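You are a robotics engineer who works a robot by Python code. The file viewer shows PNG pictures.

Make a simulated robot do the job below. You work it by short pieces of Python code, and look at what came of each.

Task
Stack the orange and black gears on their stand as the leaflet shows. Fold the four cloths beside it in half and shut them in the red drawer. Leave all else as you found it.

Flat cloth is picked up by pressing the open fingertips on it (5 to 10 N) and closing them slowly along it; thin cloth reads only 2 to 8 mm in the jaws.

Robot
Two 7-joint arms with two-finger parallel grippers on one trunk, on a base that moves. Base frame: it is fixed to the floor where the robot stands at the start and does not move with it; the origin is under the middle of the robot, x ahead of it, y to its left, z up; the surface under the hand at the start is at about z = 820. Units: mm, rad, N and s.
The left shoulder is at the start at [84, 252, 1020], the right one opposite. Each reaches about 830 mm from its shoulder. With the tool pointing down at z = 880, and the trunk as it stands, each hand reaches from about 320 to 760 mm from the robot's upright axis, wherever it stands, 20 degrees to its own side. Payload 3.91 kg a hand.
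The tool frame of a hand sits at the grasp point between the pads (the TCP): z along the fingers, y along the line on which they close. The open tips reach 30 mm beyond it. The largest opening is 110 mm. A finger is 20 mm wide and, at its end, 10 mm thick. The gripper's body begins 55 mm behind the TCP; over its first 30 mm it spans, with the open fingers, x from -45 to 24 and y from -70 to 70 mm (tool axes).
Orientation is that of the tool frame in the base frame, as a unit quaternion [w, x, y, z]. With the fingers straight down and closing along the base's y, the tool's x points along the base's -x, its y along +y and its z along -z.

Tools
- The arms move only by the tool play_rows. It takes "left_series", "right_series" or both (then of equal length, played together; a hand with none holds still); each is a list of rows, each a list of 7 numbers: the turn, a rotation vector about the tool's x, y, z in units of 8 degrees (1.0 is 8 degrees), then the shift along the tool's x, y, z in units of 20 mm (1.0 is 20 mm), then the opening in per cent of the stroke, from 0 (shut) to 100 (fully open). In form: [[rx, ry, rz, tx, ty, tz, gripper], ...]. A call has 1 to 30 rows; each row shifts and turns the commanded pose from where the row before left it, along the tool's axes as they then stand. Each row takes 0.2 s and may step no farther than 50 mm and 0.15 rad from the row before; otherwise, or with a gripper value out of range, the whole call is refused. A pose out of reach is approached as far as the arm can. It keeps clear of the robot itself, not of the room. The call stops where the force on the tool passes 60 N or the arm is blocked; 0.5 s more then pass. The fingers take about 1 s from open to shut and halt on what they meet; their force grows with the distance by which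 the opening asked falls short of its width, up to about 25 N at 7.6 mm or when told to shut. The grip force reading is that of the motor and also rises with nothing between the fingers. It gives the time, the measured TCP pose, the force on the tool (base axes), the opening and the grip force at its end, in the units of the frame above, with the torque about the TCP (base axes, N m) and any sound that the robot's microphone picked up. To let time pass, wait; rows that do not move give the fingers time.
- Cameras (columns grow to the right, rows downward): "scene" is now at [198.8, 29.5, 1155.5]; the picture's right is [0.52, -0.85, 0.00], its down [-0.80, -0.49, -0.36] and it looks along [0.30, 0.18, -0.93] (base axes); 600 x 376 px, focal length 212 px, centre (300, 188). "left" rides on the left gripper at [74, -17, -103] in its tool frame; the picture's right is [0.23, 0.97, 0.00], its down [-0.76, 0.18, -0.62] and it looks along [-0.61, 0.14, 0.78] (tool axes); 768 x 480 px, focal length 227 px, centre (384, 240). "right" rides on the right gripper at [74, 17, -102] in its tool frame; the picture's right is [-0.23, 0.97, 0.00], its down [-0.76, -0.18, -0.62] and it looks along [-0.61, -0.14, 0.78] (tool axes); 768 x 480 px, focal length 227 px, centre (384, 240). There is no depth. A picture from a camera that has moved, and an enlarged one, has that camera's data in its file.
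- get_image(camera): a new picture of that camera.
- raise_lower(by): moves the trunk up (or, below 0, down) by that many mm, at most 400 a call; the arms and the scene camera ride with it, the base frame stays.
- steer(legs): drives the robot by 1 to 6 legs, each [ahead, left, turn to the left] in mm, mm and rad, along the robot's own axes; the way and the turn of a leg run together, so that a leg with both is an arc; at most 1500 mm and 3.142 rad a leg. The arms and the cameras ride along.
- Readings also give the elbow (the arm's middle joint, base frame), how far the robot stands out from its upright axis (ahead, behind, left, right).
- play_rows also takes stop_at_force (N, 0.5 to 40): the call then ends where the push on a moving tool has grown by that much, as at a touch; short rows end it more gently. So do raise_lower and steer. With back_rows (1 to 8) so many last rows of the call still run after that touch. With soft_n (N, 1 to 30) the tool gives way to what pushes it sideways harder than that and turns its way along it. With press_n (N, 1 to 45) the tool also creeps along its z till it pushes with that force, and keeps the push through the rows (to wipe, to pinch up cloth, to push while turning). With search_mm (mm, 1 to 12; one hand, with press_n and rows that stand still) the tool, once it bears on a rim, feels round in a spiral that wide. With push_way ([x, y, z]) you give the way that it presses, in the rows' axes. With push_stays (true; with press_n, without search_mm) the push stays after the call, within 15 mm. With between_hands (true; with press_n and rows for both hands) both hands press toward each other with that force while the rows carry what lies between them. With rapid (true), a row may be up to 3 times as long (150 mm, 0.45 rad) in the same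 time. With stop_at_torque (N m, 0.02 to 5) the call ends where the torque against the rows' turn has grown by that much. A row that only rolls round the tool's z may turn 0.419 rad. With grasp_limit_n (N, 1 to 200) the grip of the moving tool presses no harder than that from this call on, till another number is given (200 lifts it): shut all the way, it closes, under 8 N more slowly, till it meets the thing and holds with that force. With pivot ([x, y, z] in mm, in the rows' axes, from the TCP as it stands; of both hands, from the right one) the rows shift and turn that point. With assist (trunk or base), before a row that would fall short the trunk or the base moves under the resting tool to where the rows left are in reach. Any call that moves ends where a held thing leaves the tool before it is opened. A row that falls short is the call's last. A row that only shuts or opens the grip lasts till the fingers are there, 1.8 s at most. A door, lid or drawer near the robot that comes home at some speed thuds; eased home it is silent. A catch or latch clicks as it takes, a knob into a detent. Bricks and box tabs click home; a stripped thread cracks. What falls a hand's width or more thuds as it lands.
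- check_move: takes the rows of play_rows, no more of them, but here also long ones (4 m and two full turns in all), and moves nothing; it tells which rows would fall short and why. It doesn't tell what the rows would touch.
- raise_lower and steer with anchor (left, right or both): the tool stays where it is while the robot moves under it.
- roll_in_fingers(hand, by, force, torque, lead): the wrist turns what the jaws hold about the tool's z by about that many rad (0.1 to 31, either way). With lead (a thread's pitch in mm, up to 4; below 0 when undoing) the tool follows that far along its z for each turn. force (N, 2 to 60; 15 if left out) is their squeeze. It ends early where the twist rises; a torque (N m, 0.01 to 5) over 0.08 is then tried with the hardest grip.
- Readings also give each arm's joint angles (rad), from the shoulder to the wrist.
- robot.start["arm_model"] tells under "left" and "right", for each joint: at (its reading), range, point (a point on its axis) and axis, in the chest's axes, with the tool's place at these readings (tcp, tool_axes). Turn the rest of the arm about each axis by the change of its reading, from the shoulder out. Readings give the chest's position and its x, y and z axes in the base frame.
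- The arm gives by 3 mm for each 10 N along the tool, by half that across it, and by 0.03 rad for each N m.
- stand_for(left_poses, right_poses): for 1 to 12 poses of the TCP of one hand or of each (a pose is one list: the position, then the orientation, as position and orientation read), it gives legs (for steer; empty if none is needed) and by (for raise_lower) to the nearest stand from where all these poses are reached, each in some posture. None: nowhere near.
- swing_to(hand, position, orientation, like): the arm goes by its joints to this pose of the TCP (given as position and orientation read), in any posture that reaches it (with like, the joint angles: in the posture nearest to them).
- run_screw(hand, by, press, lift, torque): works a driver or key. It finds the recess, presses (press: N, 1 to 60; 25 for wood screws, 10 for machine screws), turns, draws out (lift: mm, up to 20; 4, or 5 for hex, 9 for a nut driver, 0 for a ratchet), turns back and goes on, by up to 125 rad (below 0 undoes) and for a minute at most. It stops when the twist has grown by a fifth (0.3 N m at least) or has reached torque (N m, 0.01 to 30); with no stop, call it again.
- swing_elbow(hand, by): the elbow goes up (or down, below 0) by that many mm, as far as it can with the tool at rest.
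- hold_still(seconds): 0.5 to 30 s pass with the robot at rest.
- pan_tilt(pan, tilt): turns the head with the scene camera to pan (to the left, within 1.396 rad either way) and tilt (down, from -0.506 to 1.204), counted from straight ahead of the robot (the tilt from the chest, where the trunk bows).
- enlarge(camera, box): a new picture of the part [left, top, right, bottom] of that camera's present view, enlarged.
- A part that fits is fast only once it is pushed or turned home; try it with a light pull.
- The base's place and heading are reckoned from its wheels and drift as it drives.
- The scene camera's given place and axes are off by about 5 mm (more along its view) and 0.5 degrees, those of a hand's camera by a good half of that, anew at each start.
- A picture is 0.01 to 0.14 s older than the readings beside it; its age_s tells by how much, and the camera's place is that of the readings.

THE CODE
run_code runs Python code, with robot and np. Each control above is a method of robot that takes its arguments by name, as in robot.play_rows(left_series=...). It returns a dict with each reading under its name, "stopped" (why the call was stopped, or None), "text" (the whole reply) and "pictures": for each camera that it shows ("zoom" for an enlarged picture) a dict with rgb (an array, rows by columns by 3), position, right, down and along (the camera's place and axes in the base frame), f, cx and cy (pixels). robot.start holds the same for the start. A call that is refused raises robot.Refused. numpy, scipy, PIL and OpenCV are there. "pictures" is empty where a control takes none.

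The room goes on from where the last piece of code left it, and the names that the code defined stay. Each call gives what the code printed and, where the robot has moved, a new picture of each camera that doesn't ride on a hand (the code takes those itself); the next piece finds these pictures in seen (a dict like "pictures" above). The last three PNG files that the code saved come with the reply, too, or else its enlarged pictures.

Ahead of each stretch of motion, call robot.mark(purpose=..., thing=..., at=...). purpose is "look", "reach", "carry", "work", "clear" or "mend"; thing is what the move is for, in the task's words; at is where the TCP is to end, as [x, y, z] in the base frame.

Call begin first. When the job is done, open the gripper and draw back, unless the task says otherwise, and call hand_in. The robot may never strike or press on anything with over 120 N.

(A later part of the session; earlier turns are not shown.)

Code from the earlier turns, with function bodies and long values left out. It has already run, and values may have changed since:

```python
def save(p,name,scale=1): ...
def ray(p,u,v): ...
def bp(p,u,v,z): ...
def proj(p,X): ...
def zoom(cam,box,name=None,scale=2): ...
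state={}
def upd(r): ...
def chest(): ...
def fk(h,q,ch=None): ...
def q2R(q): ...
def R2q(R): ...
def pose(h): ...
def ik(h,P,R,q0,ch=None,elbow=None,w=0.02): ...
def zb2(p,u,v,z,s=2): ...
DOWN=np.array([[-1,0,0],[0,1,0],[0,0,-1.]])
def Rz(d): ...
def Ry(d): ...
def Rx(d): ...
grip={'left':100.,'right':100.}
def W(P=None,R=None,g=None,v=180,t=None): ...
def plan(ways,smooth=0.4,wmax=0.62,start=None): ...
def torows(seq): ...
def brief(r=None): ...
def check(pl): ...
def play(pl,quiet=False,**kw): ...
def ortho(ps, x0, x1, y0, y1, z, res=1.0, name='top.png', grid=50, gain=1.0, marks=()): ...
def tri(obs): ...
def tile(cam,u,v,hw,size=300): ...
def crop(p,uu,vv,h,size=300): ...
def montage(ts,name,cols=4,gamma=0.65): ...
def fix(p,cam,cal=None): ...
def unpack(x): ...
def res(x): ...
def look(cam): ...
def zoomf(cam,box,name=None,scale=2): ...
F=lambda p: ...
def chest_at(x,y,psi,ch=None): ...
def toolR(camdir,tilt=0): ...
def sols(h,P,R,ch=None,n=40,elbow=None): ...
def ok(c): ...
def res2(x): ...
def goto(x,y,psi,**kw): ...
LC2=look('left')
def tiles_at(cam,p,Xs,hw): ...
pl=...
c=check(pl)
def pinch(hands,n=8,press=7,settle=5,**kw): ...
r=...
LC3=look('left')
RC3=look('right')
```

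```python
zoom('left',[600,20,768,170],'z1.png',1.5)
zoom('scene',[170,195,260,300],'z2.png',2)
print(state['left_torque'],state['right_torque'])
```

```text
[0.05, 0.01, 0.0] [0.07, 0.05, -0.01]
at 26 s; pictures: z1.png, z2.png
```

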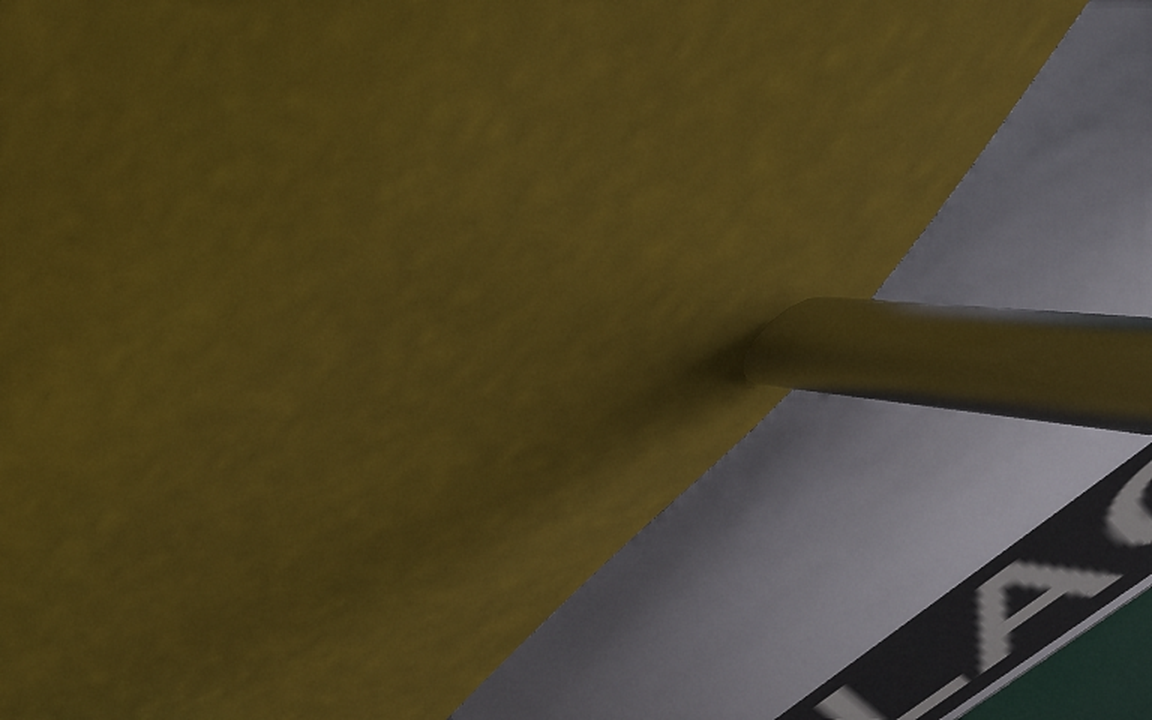

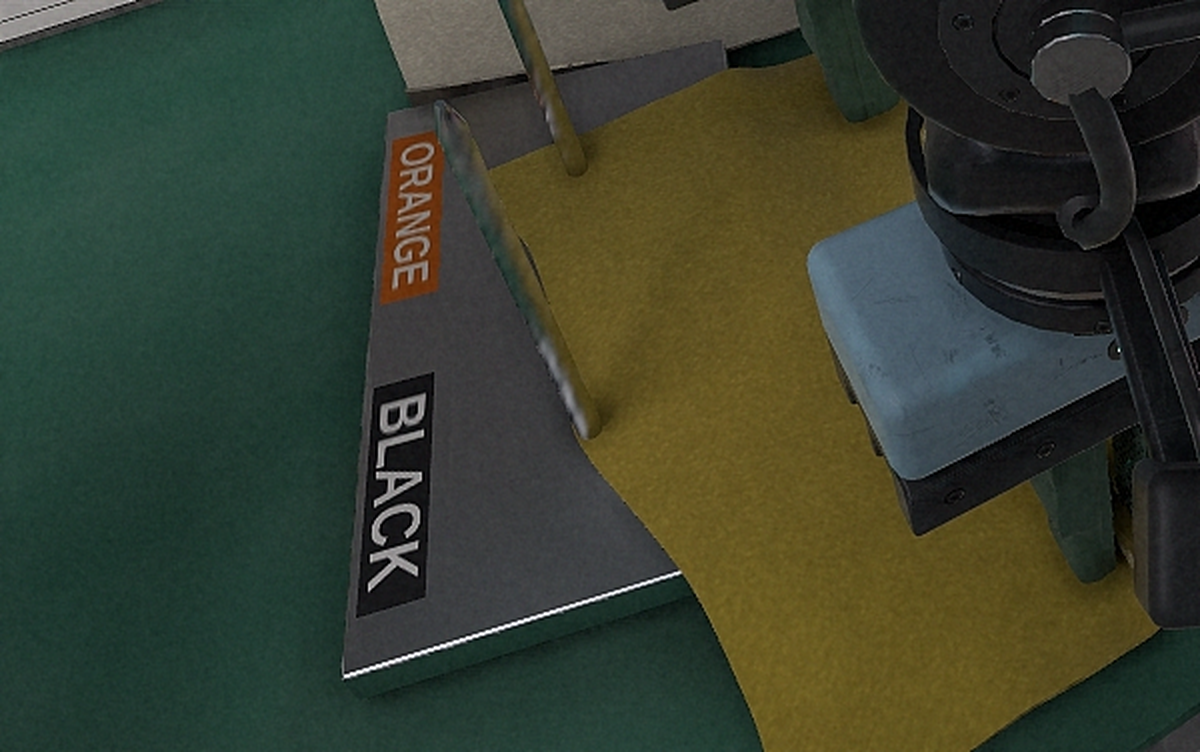

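```python
def cam_in_tool(p,h):
    P,R=pose(h); q=dict(p); q['position']=R.T@(p['position']-P)
    for k in('right','down','along'): q[k]=R.T@p[k]
    return q
LT=cam_in_tool(LC3,'left')
for uv in [(215,460),(302,369),(835,457),(897,545)]:
    o,d=ray(LT,uv[0]/1.5,uv[1]/1.5); print(o+d*(24-o[0])/d[0])
robot.mark(purpose="mend", thing="yellow cloth: pinch its far end again", at=[626,-526,850])
r=play(plan({'left':[W([627,-542,863],DOWN,0,v=60),W([626,-546,863],DOWN,40,t=0.5),W([626,-546,853],DOWN,40,v=40)]},smooth=0.2))
r=upd(robot.play_rows(left_series=[[0,0,0,0,0,0,40]]*4,press_n=9,push_stays=True)); brief(r); print(state['left_torque'])
zoom('left',[300,130,600,318],'z1.png',1.5)
```

```text
[ 24.   -54.91 -75.68]
[ 24.   -55.21 -57.51]
[ 24.    50.34 -56.69]
[ 24.    50.63 -74.76]
left [ 625.6 -546.   851.7] F [0.1 0.  3.9] open 44.5 gf 0.0 elb [ 528.1 -254.  1062.8] q [2.31, 0.13, -1.76, 1.09, 1.77, -1.48, 1.34]
right [ 442.3 -538.6  848.9] F [1.5 0.5 6.8] open 9.0 gf 24.0 elb [ 286.9 -804.8 1046.9] q [2.25, 0.34, -1.61, 1.89, -1.51, 1.54, -2.0]
base [41.7, -336.6, -0.397] chest [103.8, -363.2, 1035.0] t 27.6 stopped None
  > left joints allow a turn about the tool's z of: [4.363, -1.745]
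left [ 625.5 -546.   851.4] F [ 0.2 -0.3  8.3] open 44.2 gf 0.0 elb [ 527.  -255.  1062.9] q [2.31, 0.12, -1.76, 1.09, 1.77, -1.48, 1.34]
right [ 442.2 -538.6  848.9] F [1.5 0.6 6.5] open 9.0 gf 23.3 elb [ 286.9 -804.8 1046.9] q [2.25, 0.34, -1.61, 1.89, -1.51, 1.54, -2.0]
base [41.8, -336.7, -0.397] chest [103.4, -363.2, 1035.0] t 28.6 stopped None
  > left_mean force: [0.32, -0.25, 7.6]
  > left_still pressing with: 9
  > right_mean force: [1.38, 0.58, 6.42]
  > left joints allow a turn about the tool's z of: [4.363, -1.745]
[0.23, -0.01, 0.0]
at 29 s; pictures: scene, z1.png
```

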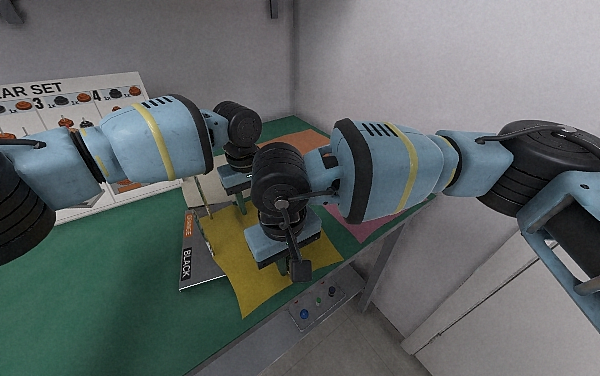

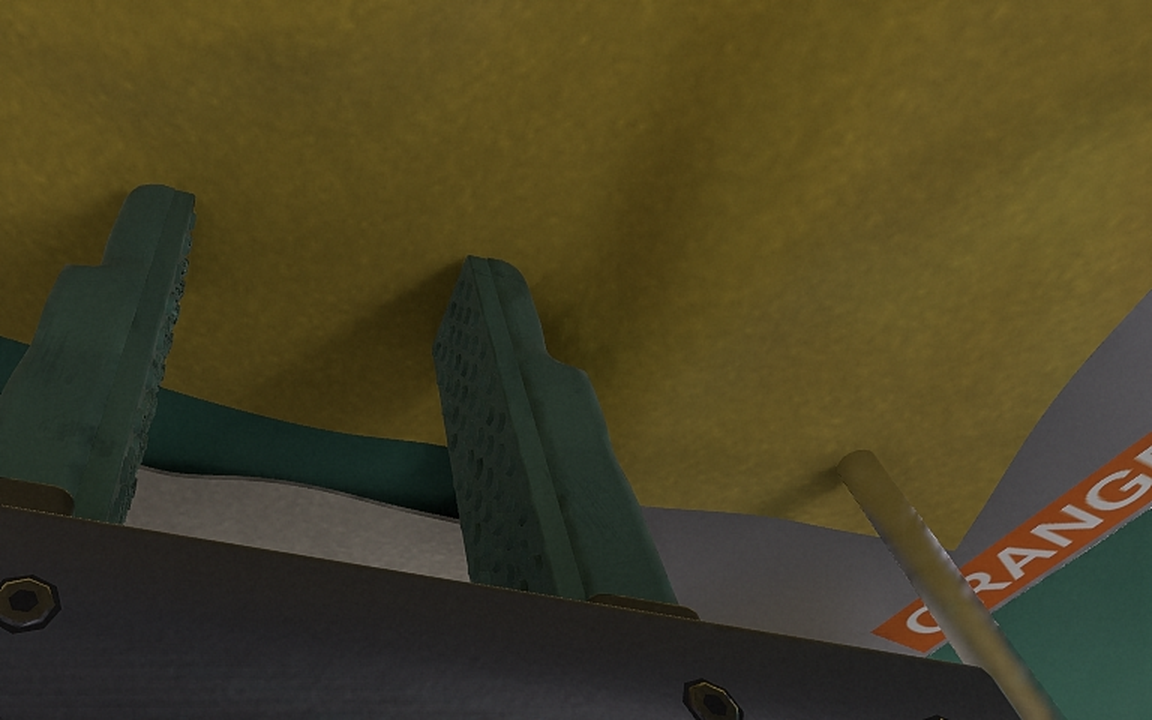

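```python
np.set_printoptions(precision=3,suppress=True)
print(pose('left')[1][:,1],pose('right')[1][:,1])
r=upd(robot.play_rows(left_series=[[-0.07,0,0,0,0,0,40]]*2+[[0,0,0,0,0,0,40]]*2,press_n=9,push_stays=True,pivot=[0,0,30])); brief(r); print(state['left_torque'],pose('left')[1][:,1])
```

```text
[0.006 1.    0.004] [ 0.002  1.    -0.006]
left [ 625.7 -546.4  851.2] F [-0.4  0.2 10.6] open 44.5 gf 0.0 elb [ 525.9 -258.  1063. ] q [2.31, 0.11, -1.77, 1.07, 1.77, -1.49, 1.33]
right [ 442.2 -538.6  849. ] F [1.6 0.5 5.3] open 9.0 gf 23.4 elb [ 286.9 -804.8 1046.9] q [2.25, 0.34, -1.61, 1.89, -1.51, 1.54, -2.0]
base [41.8, -336.6, -0.397] chest [103.3, -363.1, 1035.0] t 29.6 stopped None
  > left_mean force: [-0.08, 0.24, 8.63]
  > left_still pressing with: 9
  > right_mean force: [1.38, 0.57, 6.24]
  > left joints allow a turn about the tool's z of: [4.189, -1.745]
[0.2, -0.05, 0.0] [0.004 1.    0.014]
at 30 s; pictures: scene
```

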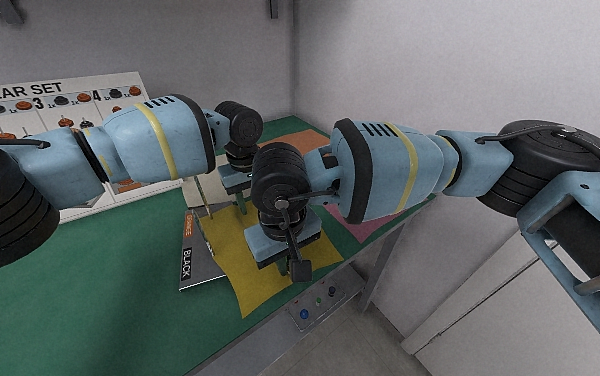

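```python
r=upd(robot.play_rows(left_series=[[-0.06,0,0,0,0,0,40]]*2+[[0,0,0,0,0,0,40]]*2,press_n=9,push_stays=True,pivot=[0,0,30])); brief(r); print(state['left_torque'],pose('left')[1][:,1])
```

```text
left [ 625.9 -547.4  851.2] F [-0.3  1.6  8.1] open 44.2 gf 0.0 elb [ 525.1 -262.  1062.9] q [2.31, 0.1, -1.77, 1.06, 1.77, -1.5, 1.33]
right [ 442.2 -538.5  848.9] F [1.2 0.6 6.1] open 9.0 gf 23.1 elb [ 286.9 -804.8 1046.9] q [2.25, 0.34, -1.61, 1.89, -1.51, 1.54, -2.0]
base [41.8, -336.6, -0.397] chest [103.4, -362.9, 1035.0] t 30.6 stopped None
  > left_mean force: [-0.15, 1.83, 8.91]
  > left_still pressing with: 9
  > right_mean force: [1.3, 0.48, 6.36]
  > left joints allow a turn about the tool's z of: [4.189, -1.745]
[-0.16, -0.02, -0.01] [0.002 1.    0.024]
at 31 s; pictures: scene
```

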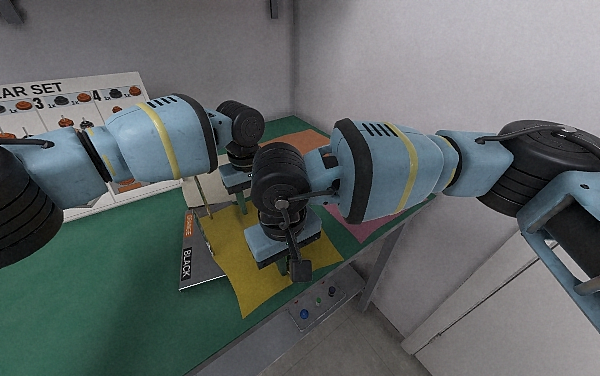

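```python
n=9
rows=[[0.03,0,0,0,0,0,40]]+[[0,0,0,0,(20/n)/20 if i<8 else 0,0,round(float(g),1)] for i,g in enumerate(np.linspace(40,0,n+1)[1:])]+[[0,0,0,0,0,0,0]]*2
r=upd(robot.play_rows(left_series=rows,press_n=9,pivot=[0,0,30])); grip['left']=0; brief(r); print(state['left_torque'],pose('left')[1][:,1])
save(look('left'),'left.png',1.5)
```

```text
left [ 625.7 -530.1  850.9] F [ 0.5 -1.4 10.2] open 5.9 gf 3.5 elb [ 532.  -241.2 1062.9] q [2.31, 0.17, -1.76, 1.15, 1.76, -1.5, 1.36]
right [ 442.2 -538.6  848.9] F [1.5 0.9 6.3] open 9.0 gf 23.6 elb [ 286.9 -804.8 1046.9] q [2.25, 0.34, -1.61, 1.89, -1.51, 1.54, -2.0]
base [41.8, -336.7, -0.397] chest [103.4, -363.2, 1035.0] t 38.0 stopped None
  > left_mean force: [-0.66, -0.86, 8.99]
  > right_mean force: [1.59, 0.99, 6.03]
  > left joints allow a turn about the tool's z of: [4.363, -1.92]
[-0.08, -0.03, 0.0] [0.002 1.    0.02 ]
at 38 s; pictures: scene, left.png
```

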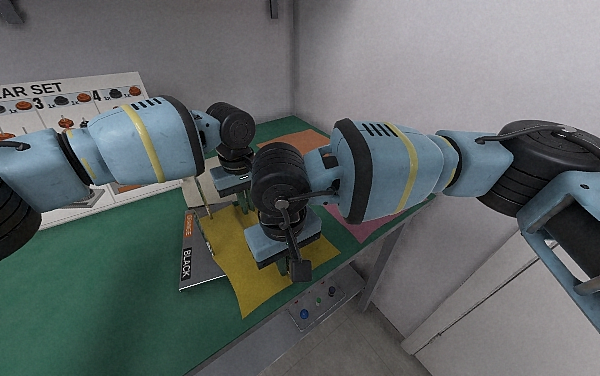

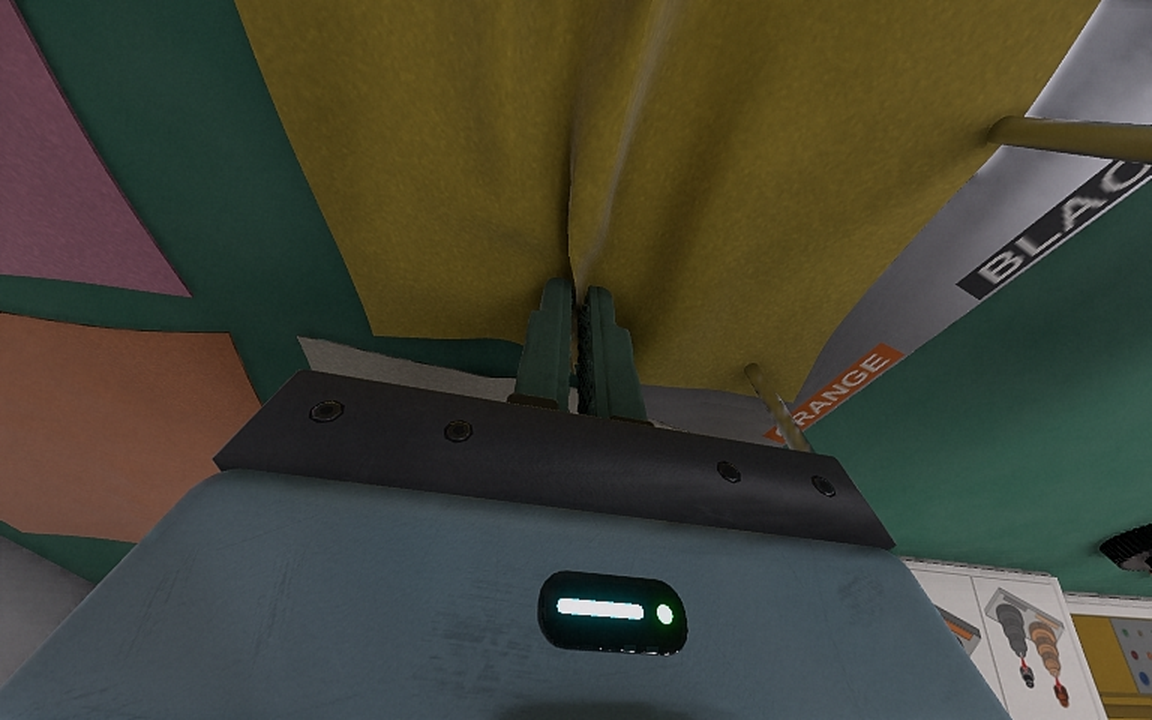

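```python
np.set_printoptions(precision=1,suppress=True)
robot.mark(purpose="work", thing="yellow cloth: lift it off the pins, folding it at its middle", at=[626,-455,1120])
r=play(plan({'left':[W([626,-526,866],v=40),W([626,-510,892],v=50),W([626,-488,925],v=50)],'right':[W([442,-535,864],v=40),W([442,-516,892],v=50),W([442,-492,925],v=50)]}))
save(look('left'),'left.png',1.5); zoom('scene',[140,140,380,330],'z2.png',2)
```

```text
left [ 626.6 -488.1  920.2] F [ 0.  -0.2  0. ] open 2.2 gf 24.9 elb [ 536.  -198.8 1101. ] q [2.42, 0.29, -1.71, 1.28, 1.81, -1.61, 1.36]
right [ 443.1 -493.   921.9] F [ 0.4  0.3 -0.3] open 8.7 gf 22.6 elb [ 305.9 -767.  1086.1] q [2.35, 0.21, -1.5, 1.81, -1.38, 1.64, -1.93]
base [41.8, -336.6, -0.397] chest [104.3, -363.5, 1035.0] t 40.8 stopped None
  > left joints allow a turn about the tool's z of: [4.363, -1.92]
  > right joints allow a turn about the tool's z of: [5.236, -1.047]
at 41 s; pictures: scene, left.png, z2.png
```

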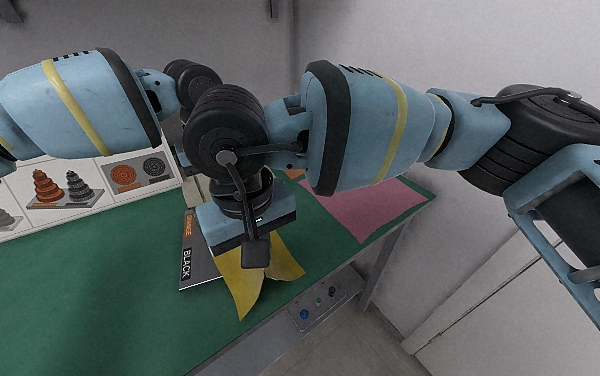

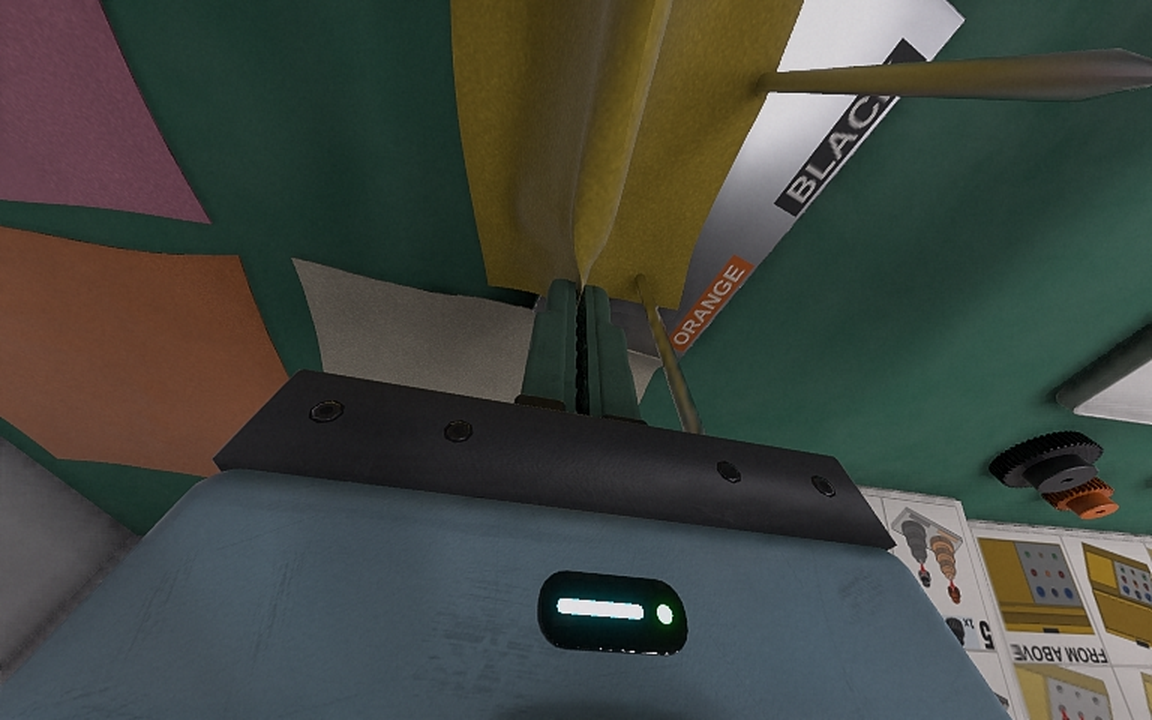

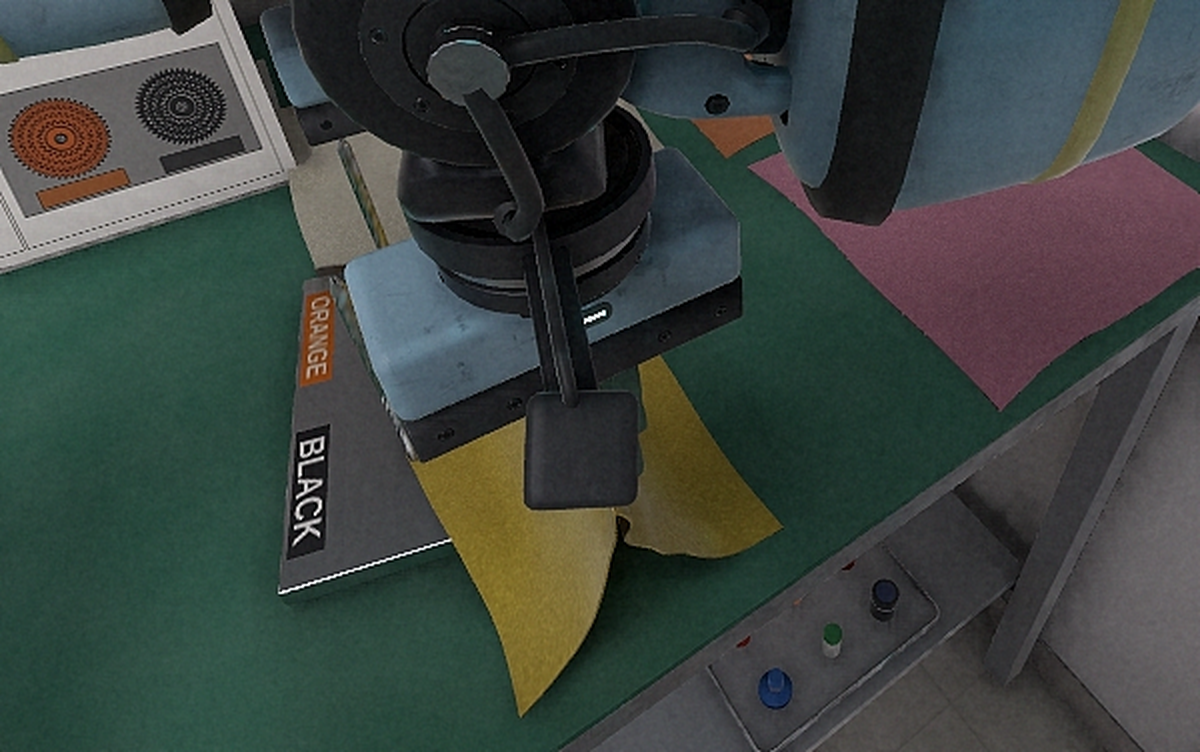

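```python
r=play(plan({'left':[W([626,-478,985],v=60),W([626,-465,1030],v=60)],'right':[W([442,-470,985],v=60),W([442,-450,1030],v=60)]}),stop_at_force=4)
save(look('left'),'left.png',1.5); zoom('scene',[100,120,380,330],'z2.png',2)
```

```text
left [ 626.3 -465.1 1029.1] F [-0.9  0.3 -2.3] open 2.2 gf 24.6 elb [ 522.  -189.1 1149.9] q [2.58, 0.3, -1.63, 1.2, 1.9, -1.8, 1.31]
right [ 442.4 -450.4 1029.8] F [ 2.  -0.4 -1.6] open 8.7 gf 22.5 elb [ 311.  -718.1 1145. ] q [2.53, 0.07, -1.36, 1.61, -1.21, 1.78, -1.93]
base [41.7, -336.6, -0.397] chest [104.7, -363.6, 1034.5] t 46.1 stopped None
  > left joints allow a turn about the tool's z of: [4.363, -1.745]
  > right joints allow a turn about the tool's z of: [5.061, -1.047]
at 46 s; pictures: scene, left.png, z2.png
```

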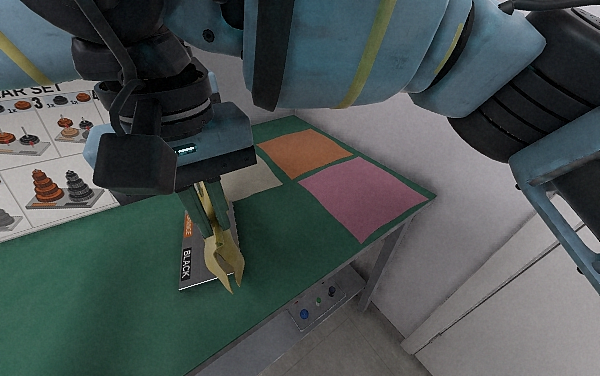

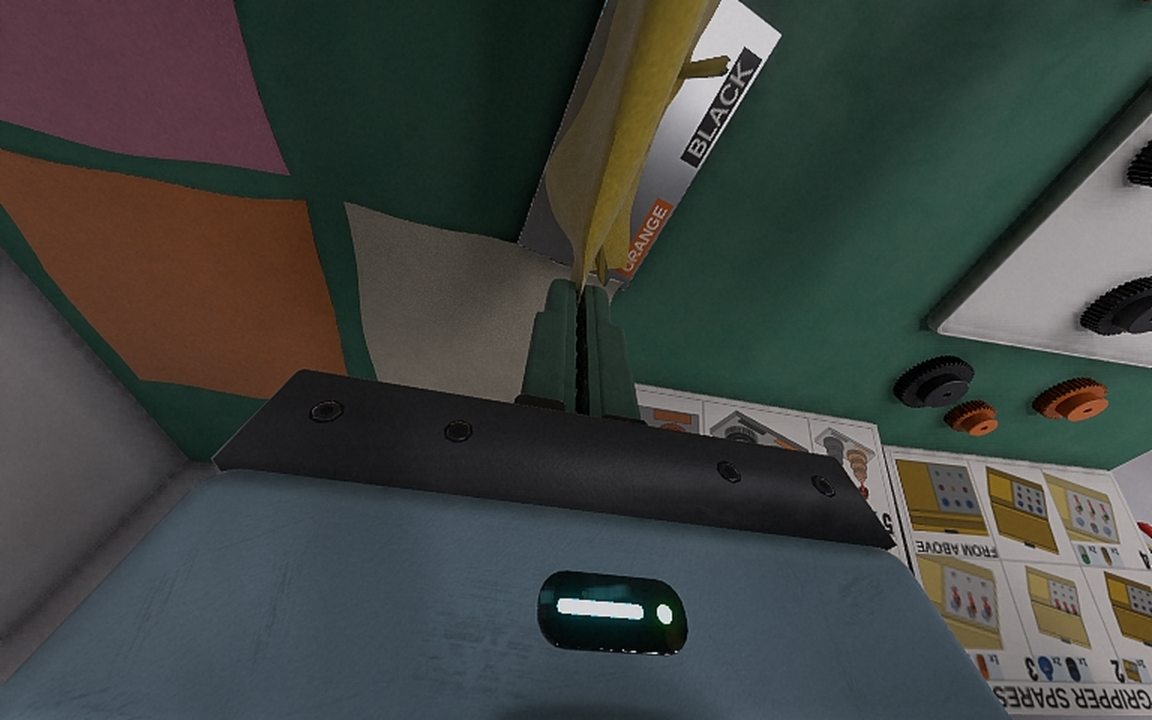

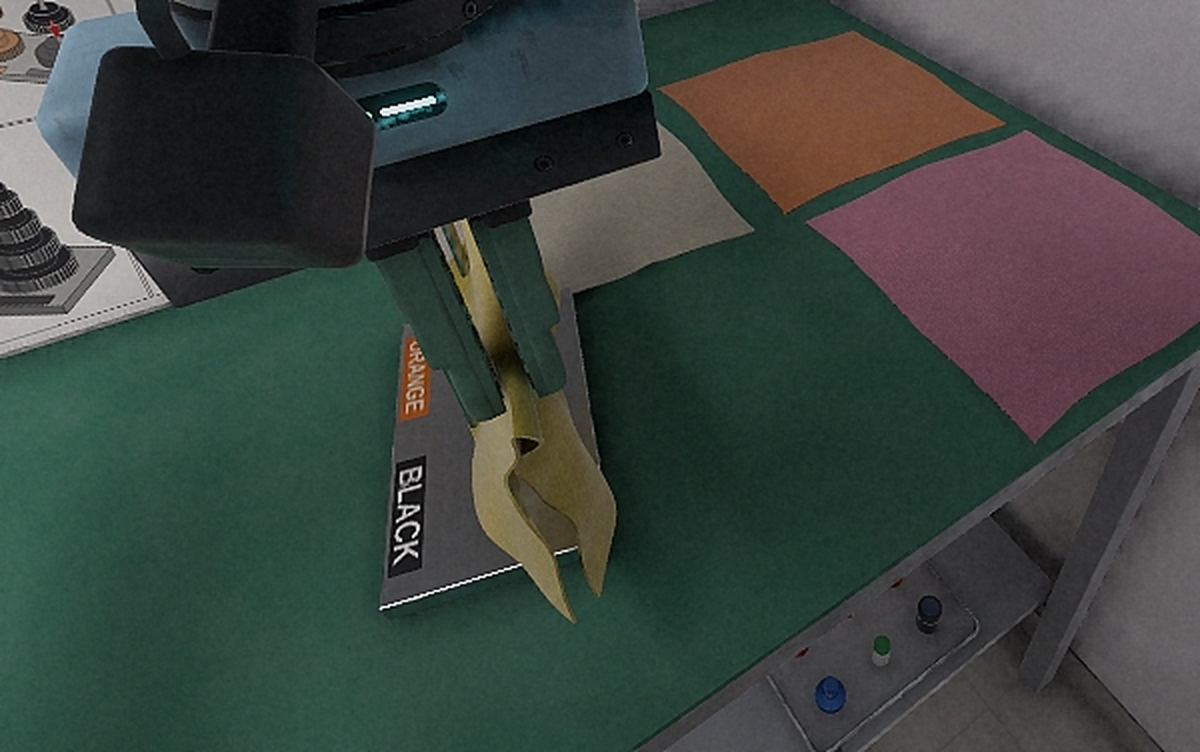

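```python
pl=plan({'left':[W([625,-452,1070],v=60),W([625,-448,1115],v=60)],'right':[W([443,-428,1070],v=60),W([443,-420,1115],v=60)]})
if ok(check(pl)): r=play(pl,stop_at_force=5)
save(look('left'),'left.png',1.5); save(look('right'),'right.png',1.5); zoom('scene',[100,120,380,330],'z2.png',2)
```

```text
10 rows; every row is in reach
left [ 624.6 -447.7 1115.5] F [-0.1  0.   0. ] open 2.2 gf 24.3 elb [ 501.8 -195.9 1187.2] q [2.69, 0.26, -1.59, 1.02, 1.94, -1.96, 1.22]
right [ 442.1 -420.8 1114.8] F [-0.1  0.2 -0.3] open 7.8 gf 20.4 elb [ 302. -671. 1192.] q [2.68, -0.05, -1.28, 1.35, -1.11, 1.91, -1.99]
base [41.8, -336.6, -0.397] chest [104.3, -363.6, 1034.7] t 50.8 stopped None
  > left joints allow a turn about the tool's z of: [4.189, -1.92]
  > right joints allow a turn about the tool's z of: [1.571, -1.047]
at 52 s; pictures: scene, left.png, right.png, z2.png
```

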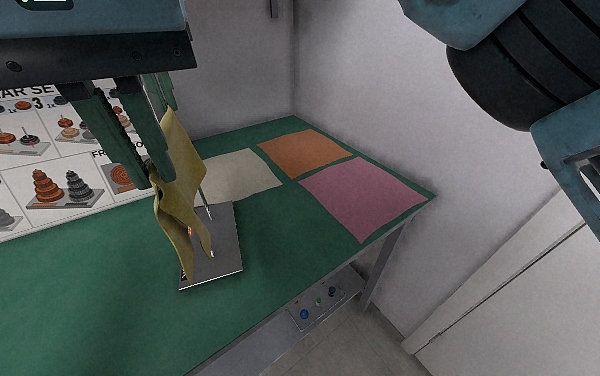

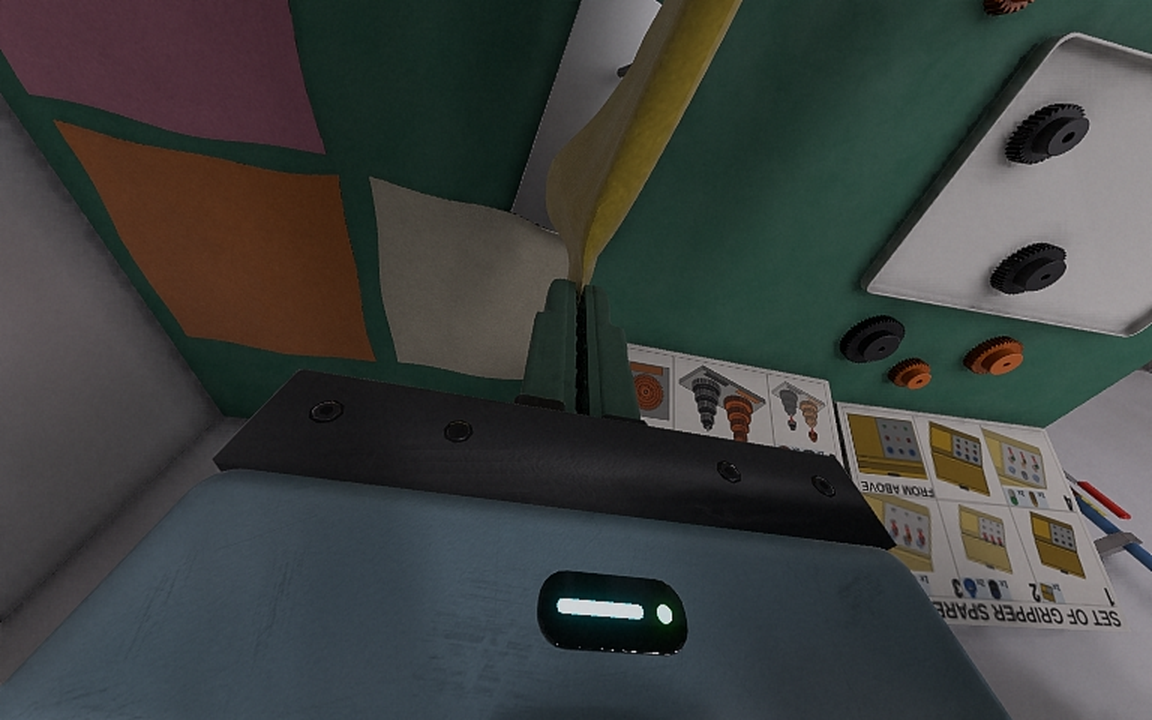

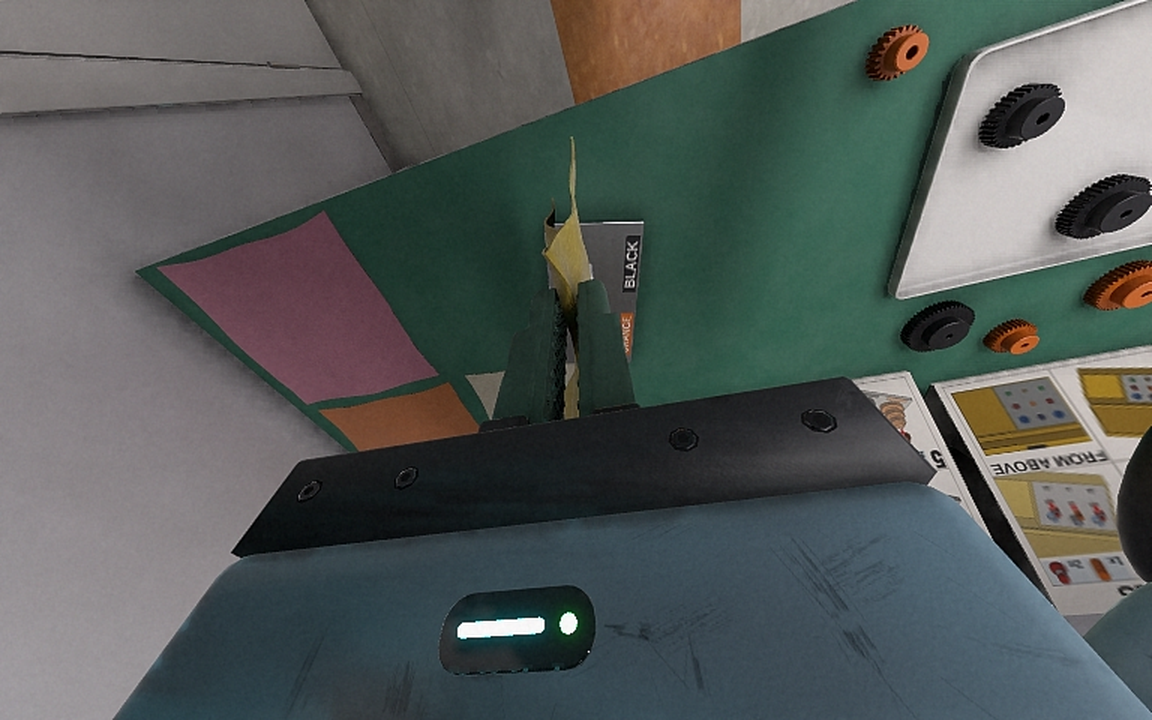

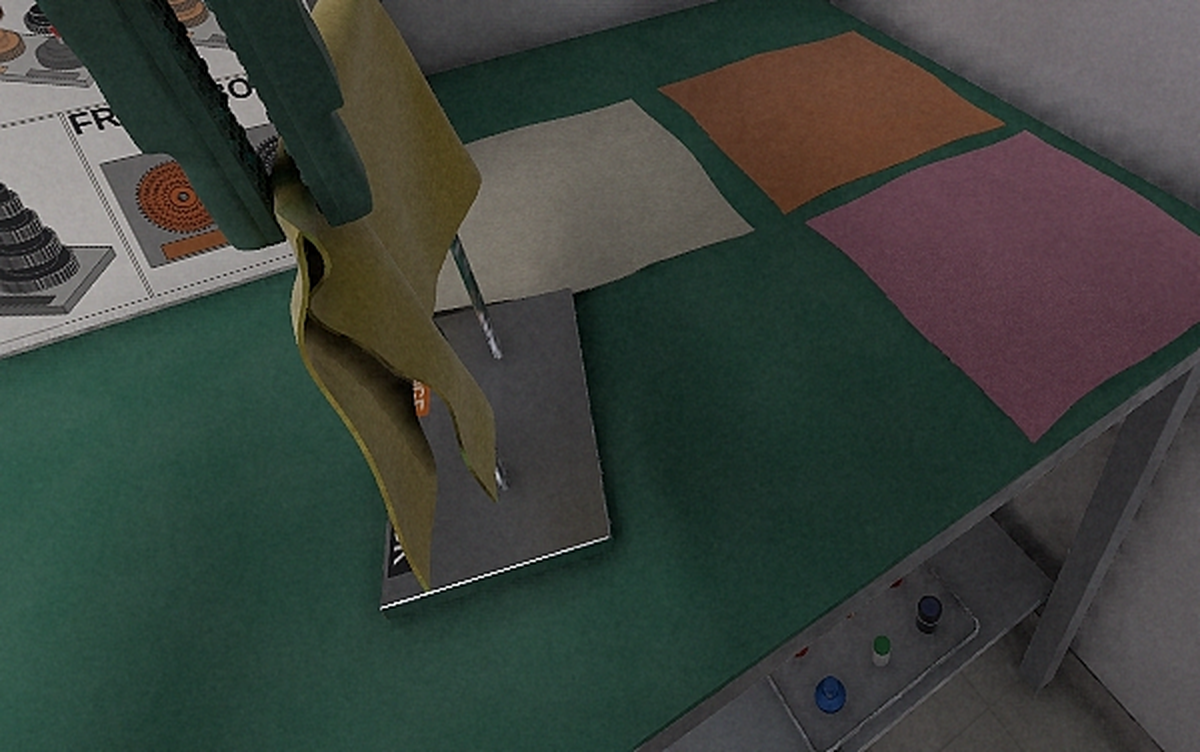

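```python
np.set_printoptions(precision=2,suppress=True)
qL=state['left_joint angles']; qR=state['right_joint angles']
G=dict(o1=(531,419),b1=(725,17),o2=(708,213),b2=(592,116),o3=(763,119),b3=(483,-12),o4=(410,-135),b4=(365,257),po=(636,-443),pb=(538,-424))
for (x,y,psi) in[(42,-337,-22.7),(50,-320,-8),(60,-320,0)]:
  ch=chest_at(x,y,psi); sh=fk('left',qL,ch)[2][1]; print(psi,sh)
  for n,xy in G.items():
    az=np.degrees(np.arctan2(xy[1]-sh[1],xy[0]-sh[0])); a=-101 if n[0]=='p' else az-70
    R=toolR(a,25); P=np.array([*xy,843 if n[0]!='p' else 995])-24*R[:,2]
    qq,e,pts=ik('left',P,R,[2.4,0.6,-1.7,1.3,2.1,-1.3,2.3],ch); print(n,round(a),round(e,1),qq,pts[3].round(),np.linalg.norm(pts[5]-pts[1]).round())
S6=look('scene'); 
print(bp(zoomf('scene',[160,250,260,312],'z1.png'),0,0,831))
```

```text
-22.7 [ 217.07 -137.87 1023.38]
o1 -9 0.0 [ 2.19  1.97 -1.51  0.78  1.87 -1.37  2.16] [ 247.  195. 1024.] 614.0
b1 -53 0.0 [ 2.37  1.58 -1.73  1.51  1.82 -1.26  2.51] [ 370.  159. 1024.] 508.0
o2 -34 0.0 [ 2.35  1.69 -1.67  1.09  1.83 -1.33  2.31] [ 339.  173. 1019.] 579.0
b2 -36 0.0 [ 2.29  2.07 -1.59  1.86  1.73 -1.28  2.68] [ 213.  196. 1008.] 431.0
o3 -45 0.0 [ 2.38  1.5  -1.75  1.09  1.89 -1.3   2.3 ] [ 392.  146. 1029.] 579.0
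b3 -45 0.0 [ 2.32  2.28 -1.58  2.44  1.68 -1.28  2.91] [145. 187. 995.] 277.0
o4 -69 81.1 [ 0.8   2.48 -0.81  2.49  2.84 -0.54  1.78] [ 276.   77. 1272.] 262.0
b4 -1 41.4 [ 2.88  2.55 -1.34  1.88  1.32 -1.99  2.72] [114. 134. 859.] 427.0
po -101 0.0 [ 2.58  0.64 -1.69  1.48  2.1  -1.35  2.61] [ 527.  -78. 1133.] 514.0
pb -101 0.0 [ 2.66  0.77 -1.68  1.89  2.08 -1.26  2.89] [ 511.  -33. 1142.] 425.0
-8 [ 168.81  -82.96 1023.38]
o1 -16 0.0 [ 2.35  1.69 -1.65  0.97  1.83 -1.35  2.25] [ 205.  249. 1019.] 594.0
b1 -60 0.0 [ 2.36  1.1  -1.81  1.33  1.96 -1.19  2.39] [ 381.  174. 1049.] 541.0
o2 -41 0.0 [ 2.35  1.26 -1.8   1.    1.98 -1.27  2.24] [ 339.  204. 1040.] 591.0
b2 -45 0.0 [ 2.36  1.63 -1.71  1.8   1.78 -1.23  2.64] [ 227.  246. 1021.] 445.0
o3 -51 0.0 [ 2.31  1.03 -1.78  0.9   2.04 -1.27  2.18] [ 399.  158. 1043.] 603.0
b3 -57 0.0 [ 2.36  1.74 -1.69  2.35  1.71 -1.22  2.87] [ 189.  250. 1015.] 304.0
o4 -82 30.3 [ 2.95  1.41 -2.33  2.49  1.85 -1.09  2.81] [ 281.  230. 1060.] 262.0
b4 -10 0.0 [ 2.26  2.4  -1.54  2.1   1.71 -1.27  2.78] [ -20.  192. 1003.] 372.0
po -101 0.0 [ 2.52  0.16 -1.64  1.08  2.16 -1.38  2.44] [ 483. -102. 1135.] 579.0
pb -101 0.0 [ 2.61  0.35 -1.65  1.59  2.14 -1.23  2.74] [ 472.  -40. 1157.] 490.0
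0 [ 144.66  -68.74 1023.38]
o1 -18 0.0 [ 2.38  1.49 -1.76  0.94  1.91 -1.32  2.23] [ 200.  261. 1029.] 598.0
b1 -62 0.0 [ 2.32  0.86 -1.79  1.2   2.01 -1.2   2.32] [ 381.  165. 1052.] 562.0
o2 -43 0.0 [ 2.3   1.02 -1.78  0.88  2.04 -1.28  2.17] [ 343.  199. 1043.] 605.0
b2 -48 0.0 [ 2.38  1.4  -1.77  1.73  1.83 -1.19  2.6 ] [ 231.  254. 1036.] 461.0
o3 -53 0.0 [ 2.26  0.77 -1.75  0.71  2.08 -1.31  2.09] [ 404.  141. 1041.] 621.0
b3 -60 0.0 [ 2.38  1.5  -1.74  2.28  1.73 -1.17  2.84] [ 199.  261. 1030.] 324.0
o4 -84 4.6 [ 2.95  1.13 -2.37  2.49  1.85 -0.86  2.82] [ 276.  223. 1121.] 262.0
b4 -14 0.0 [ 2.29  2.19 -1.58  2.1   1.71 -1.27  2.78] [ -24.  219. 1003.] 372.0
po -101 0.0 [ 2.51 -0.08 -1.61  0.86  2.18 -1.43  2.34] [ 456. -124. 1130.] 606.0
pb -101 0.0 [ 2.59  0.16 -1.61  1.46  2.17 -1.25  2.66] [ 450.  -47. 1157.] 517.0
[ 608.28 -335.17  831.  ]
at 52 s; pictures: z1.png
```

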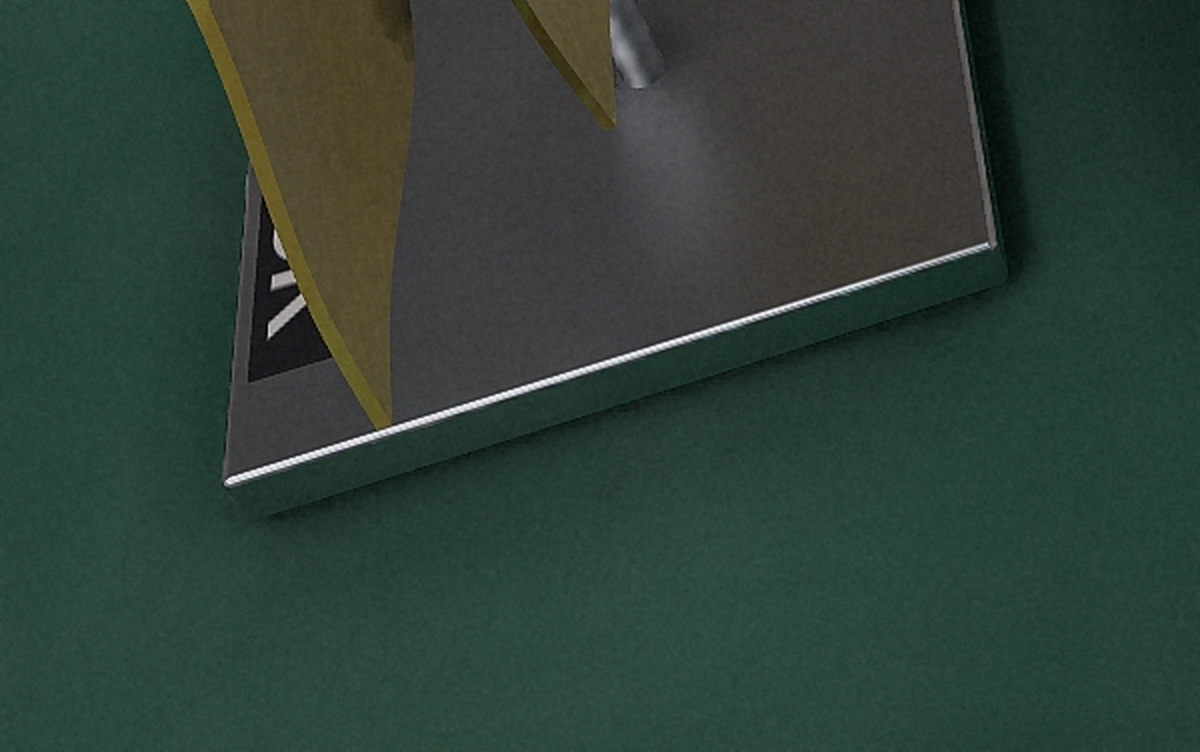

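```python
np.set_printoptions(precision=1,suppress=True)
robot.mark(purpose="carry", thing="folded yellow cloth, to the free table beside the stand", at=[651,-180,862])
goto(60,-318,0)
S7=look('scene'); save(S7,'scene.png',2); save(look('left'),'left.png',1.5)
```

```text
left [ 640.7 -198.6 1115.3] F [-0.5  0.   0.1] open 2.2 gf 25.7 elb [ 431.2  -13.1 1186.9] q [2.69, 0.26, -1.59, 1.02, 1.94, -1.96, 1.22]
right [ 461.9 -243.6 1115.5] F [-0.2  0.4 -0.5] open 2.8 gf 8.0 elb [ 428.  -527.2 1191.9] q [2.68, -0.05, -1.28, 1.35, -1.11, 1.91, -1.99]
base [58.9, -318.3, -0.001] chest [128.0, -320.1, 1034.8] t 53.3 stopped None
[640.0, 320.0, 380.0, 310.0]
at 56 s; pictures: scene, scene.png, left.png
```

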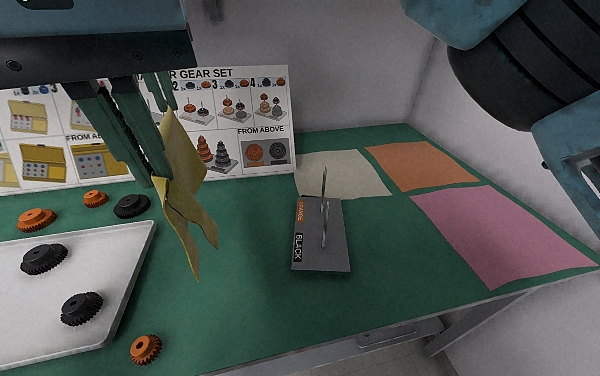

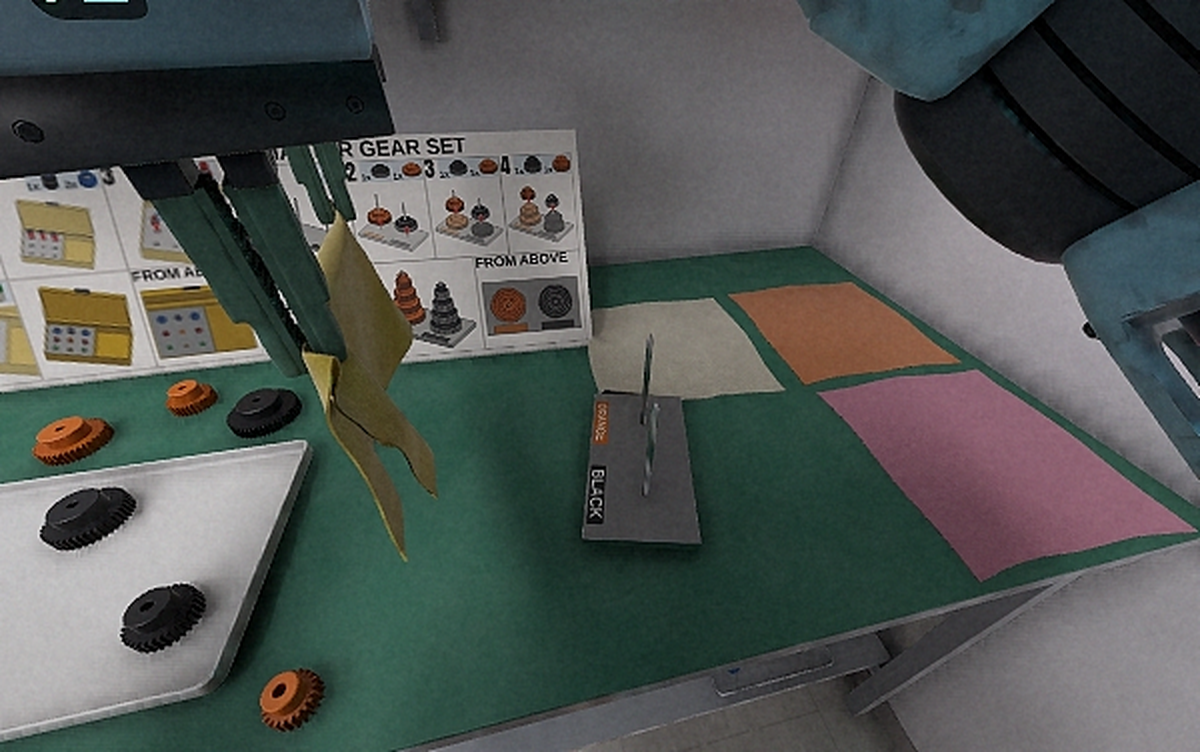

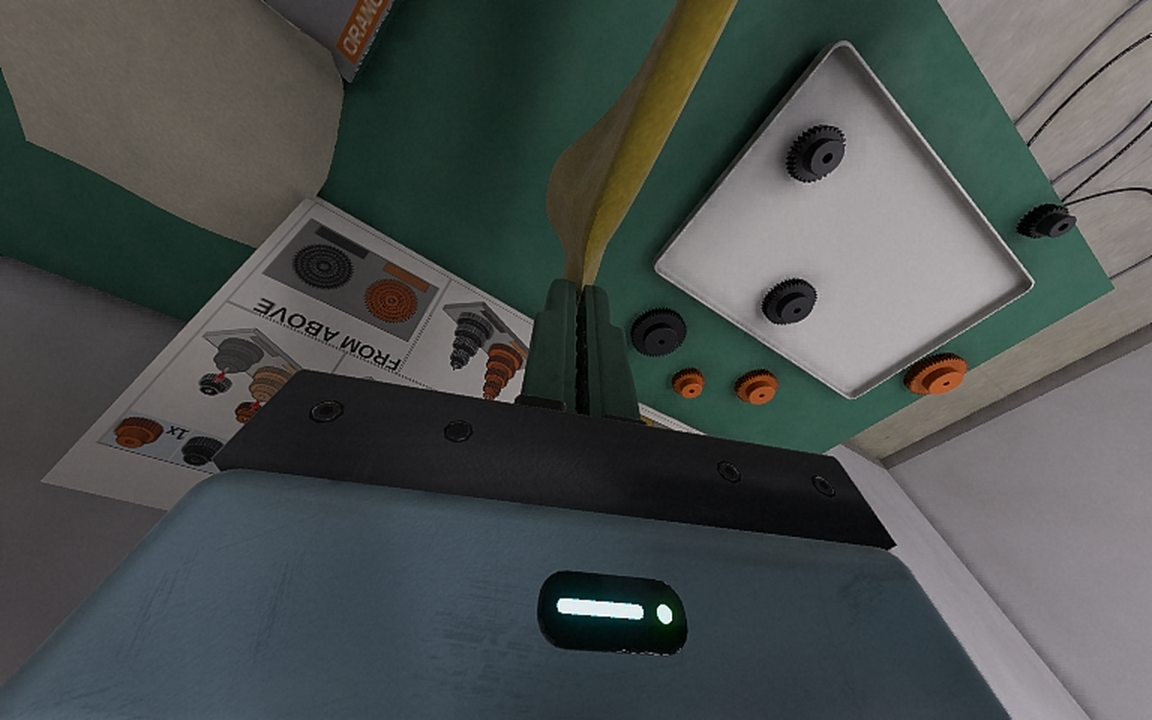

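```python
def lay_ways(c_end,ridge_az,u,half,zs,RL,RR,prof=((125,-128),(100,-100),(70,-62),(40,-28),(15,-5),(8,0)),v=110,v0=160):
    d=np.array([np.cos(np.radians(ridge_az)),np.sin(np.radians(ridge_az)),0]); u=np.array([*u,0.]); ws={'left':[],'right':[]}
    for i,(h,s) in enumerate(prof):
        c=np.array([*c_end,zs+30+h])+s*u
        ws['left'].append(W(c+half*d,RL,v=v0 if i==0 else v)); ws['right'].append(W(c-half*d,RR,v=v0 if i==0 else v))
    return ws
u=np.array([-np.sin(np.radians(12)),np.cos(np.radians(12))])
ws=lay_ways((555,-190),12,u,92,820,Rz(10)@DOWN,Rz(10)@DOWN)
for h in ws: ws[h].insert(0,W(ws[h][0]['P']+[0,0,35]+np.array([*u,0])*-3,ws[h][0]['R'],v=150))
pl=plan(ws)
if ok(check(pl)): r=play(pl)
save(look('left'),'left.png',1.5); save(look('right'),'right.png',1.5)
```

```text
16 rows; every row is in reach
left [ 644.7 -170.9  857.8] F [-0.2 -0.1  0.9] open 2.2 gf 25.5 elb [ 448.    66.1 1066. ] q [2.33, 0.5, -1.73, 1.49, 1.72, -1.5, 1.15]
right [ 465.  -208.9  857.7] F [-0.4  0.1  0. ] open 2.8 gf 7.5 elb [ 471.  -517.2 1060. ] q [2.29, -0.08, -1.61, 1.62, -1.46, 1.52, -1.63]
base [58.9, -318.1, -0.001] chest [127.9, -319.6, 1035.0] t 59.7 stopped None
  > left joints allow a turn about the tool's z of: [4.014, -1.92]
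  > right joints allow a turn about the tool's z of: [4.712, -1.222]
at 60 s; pictures: scene, left.png, right.png
```

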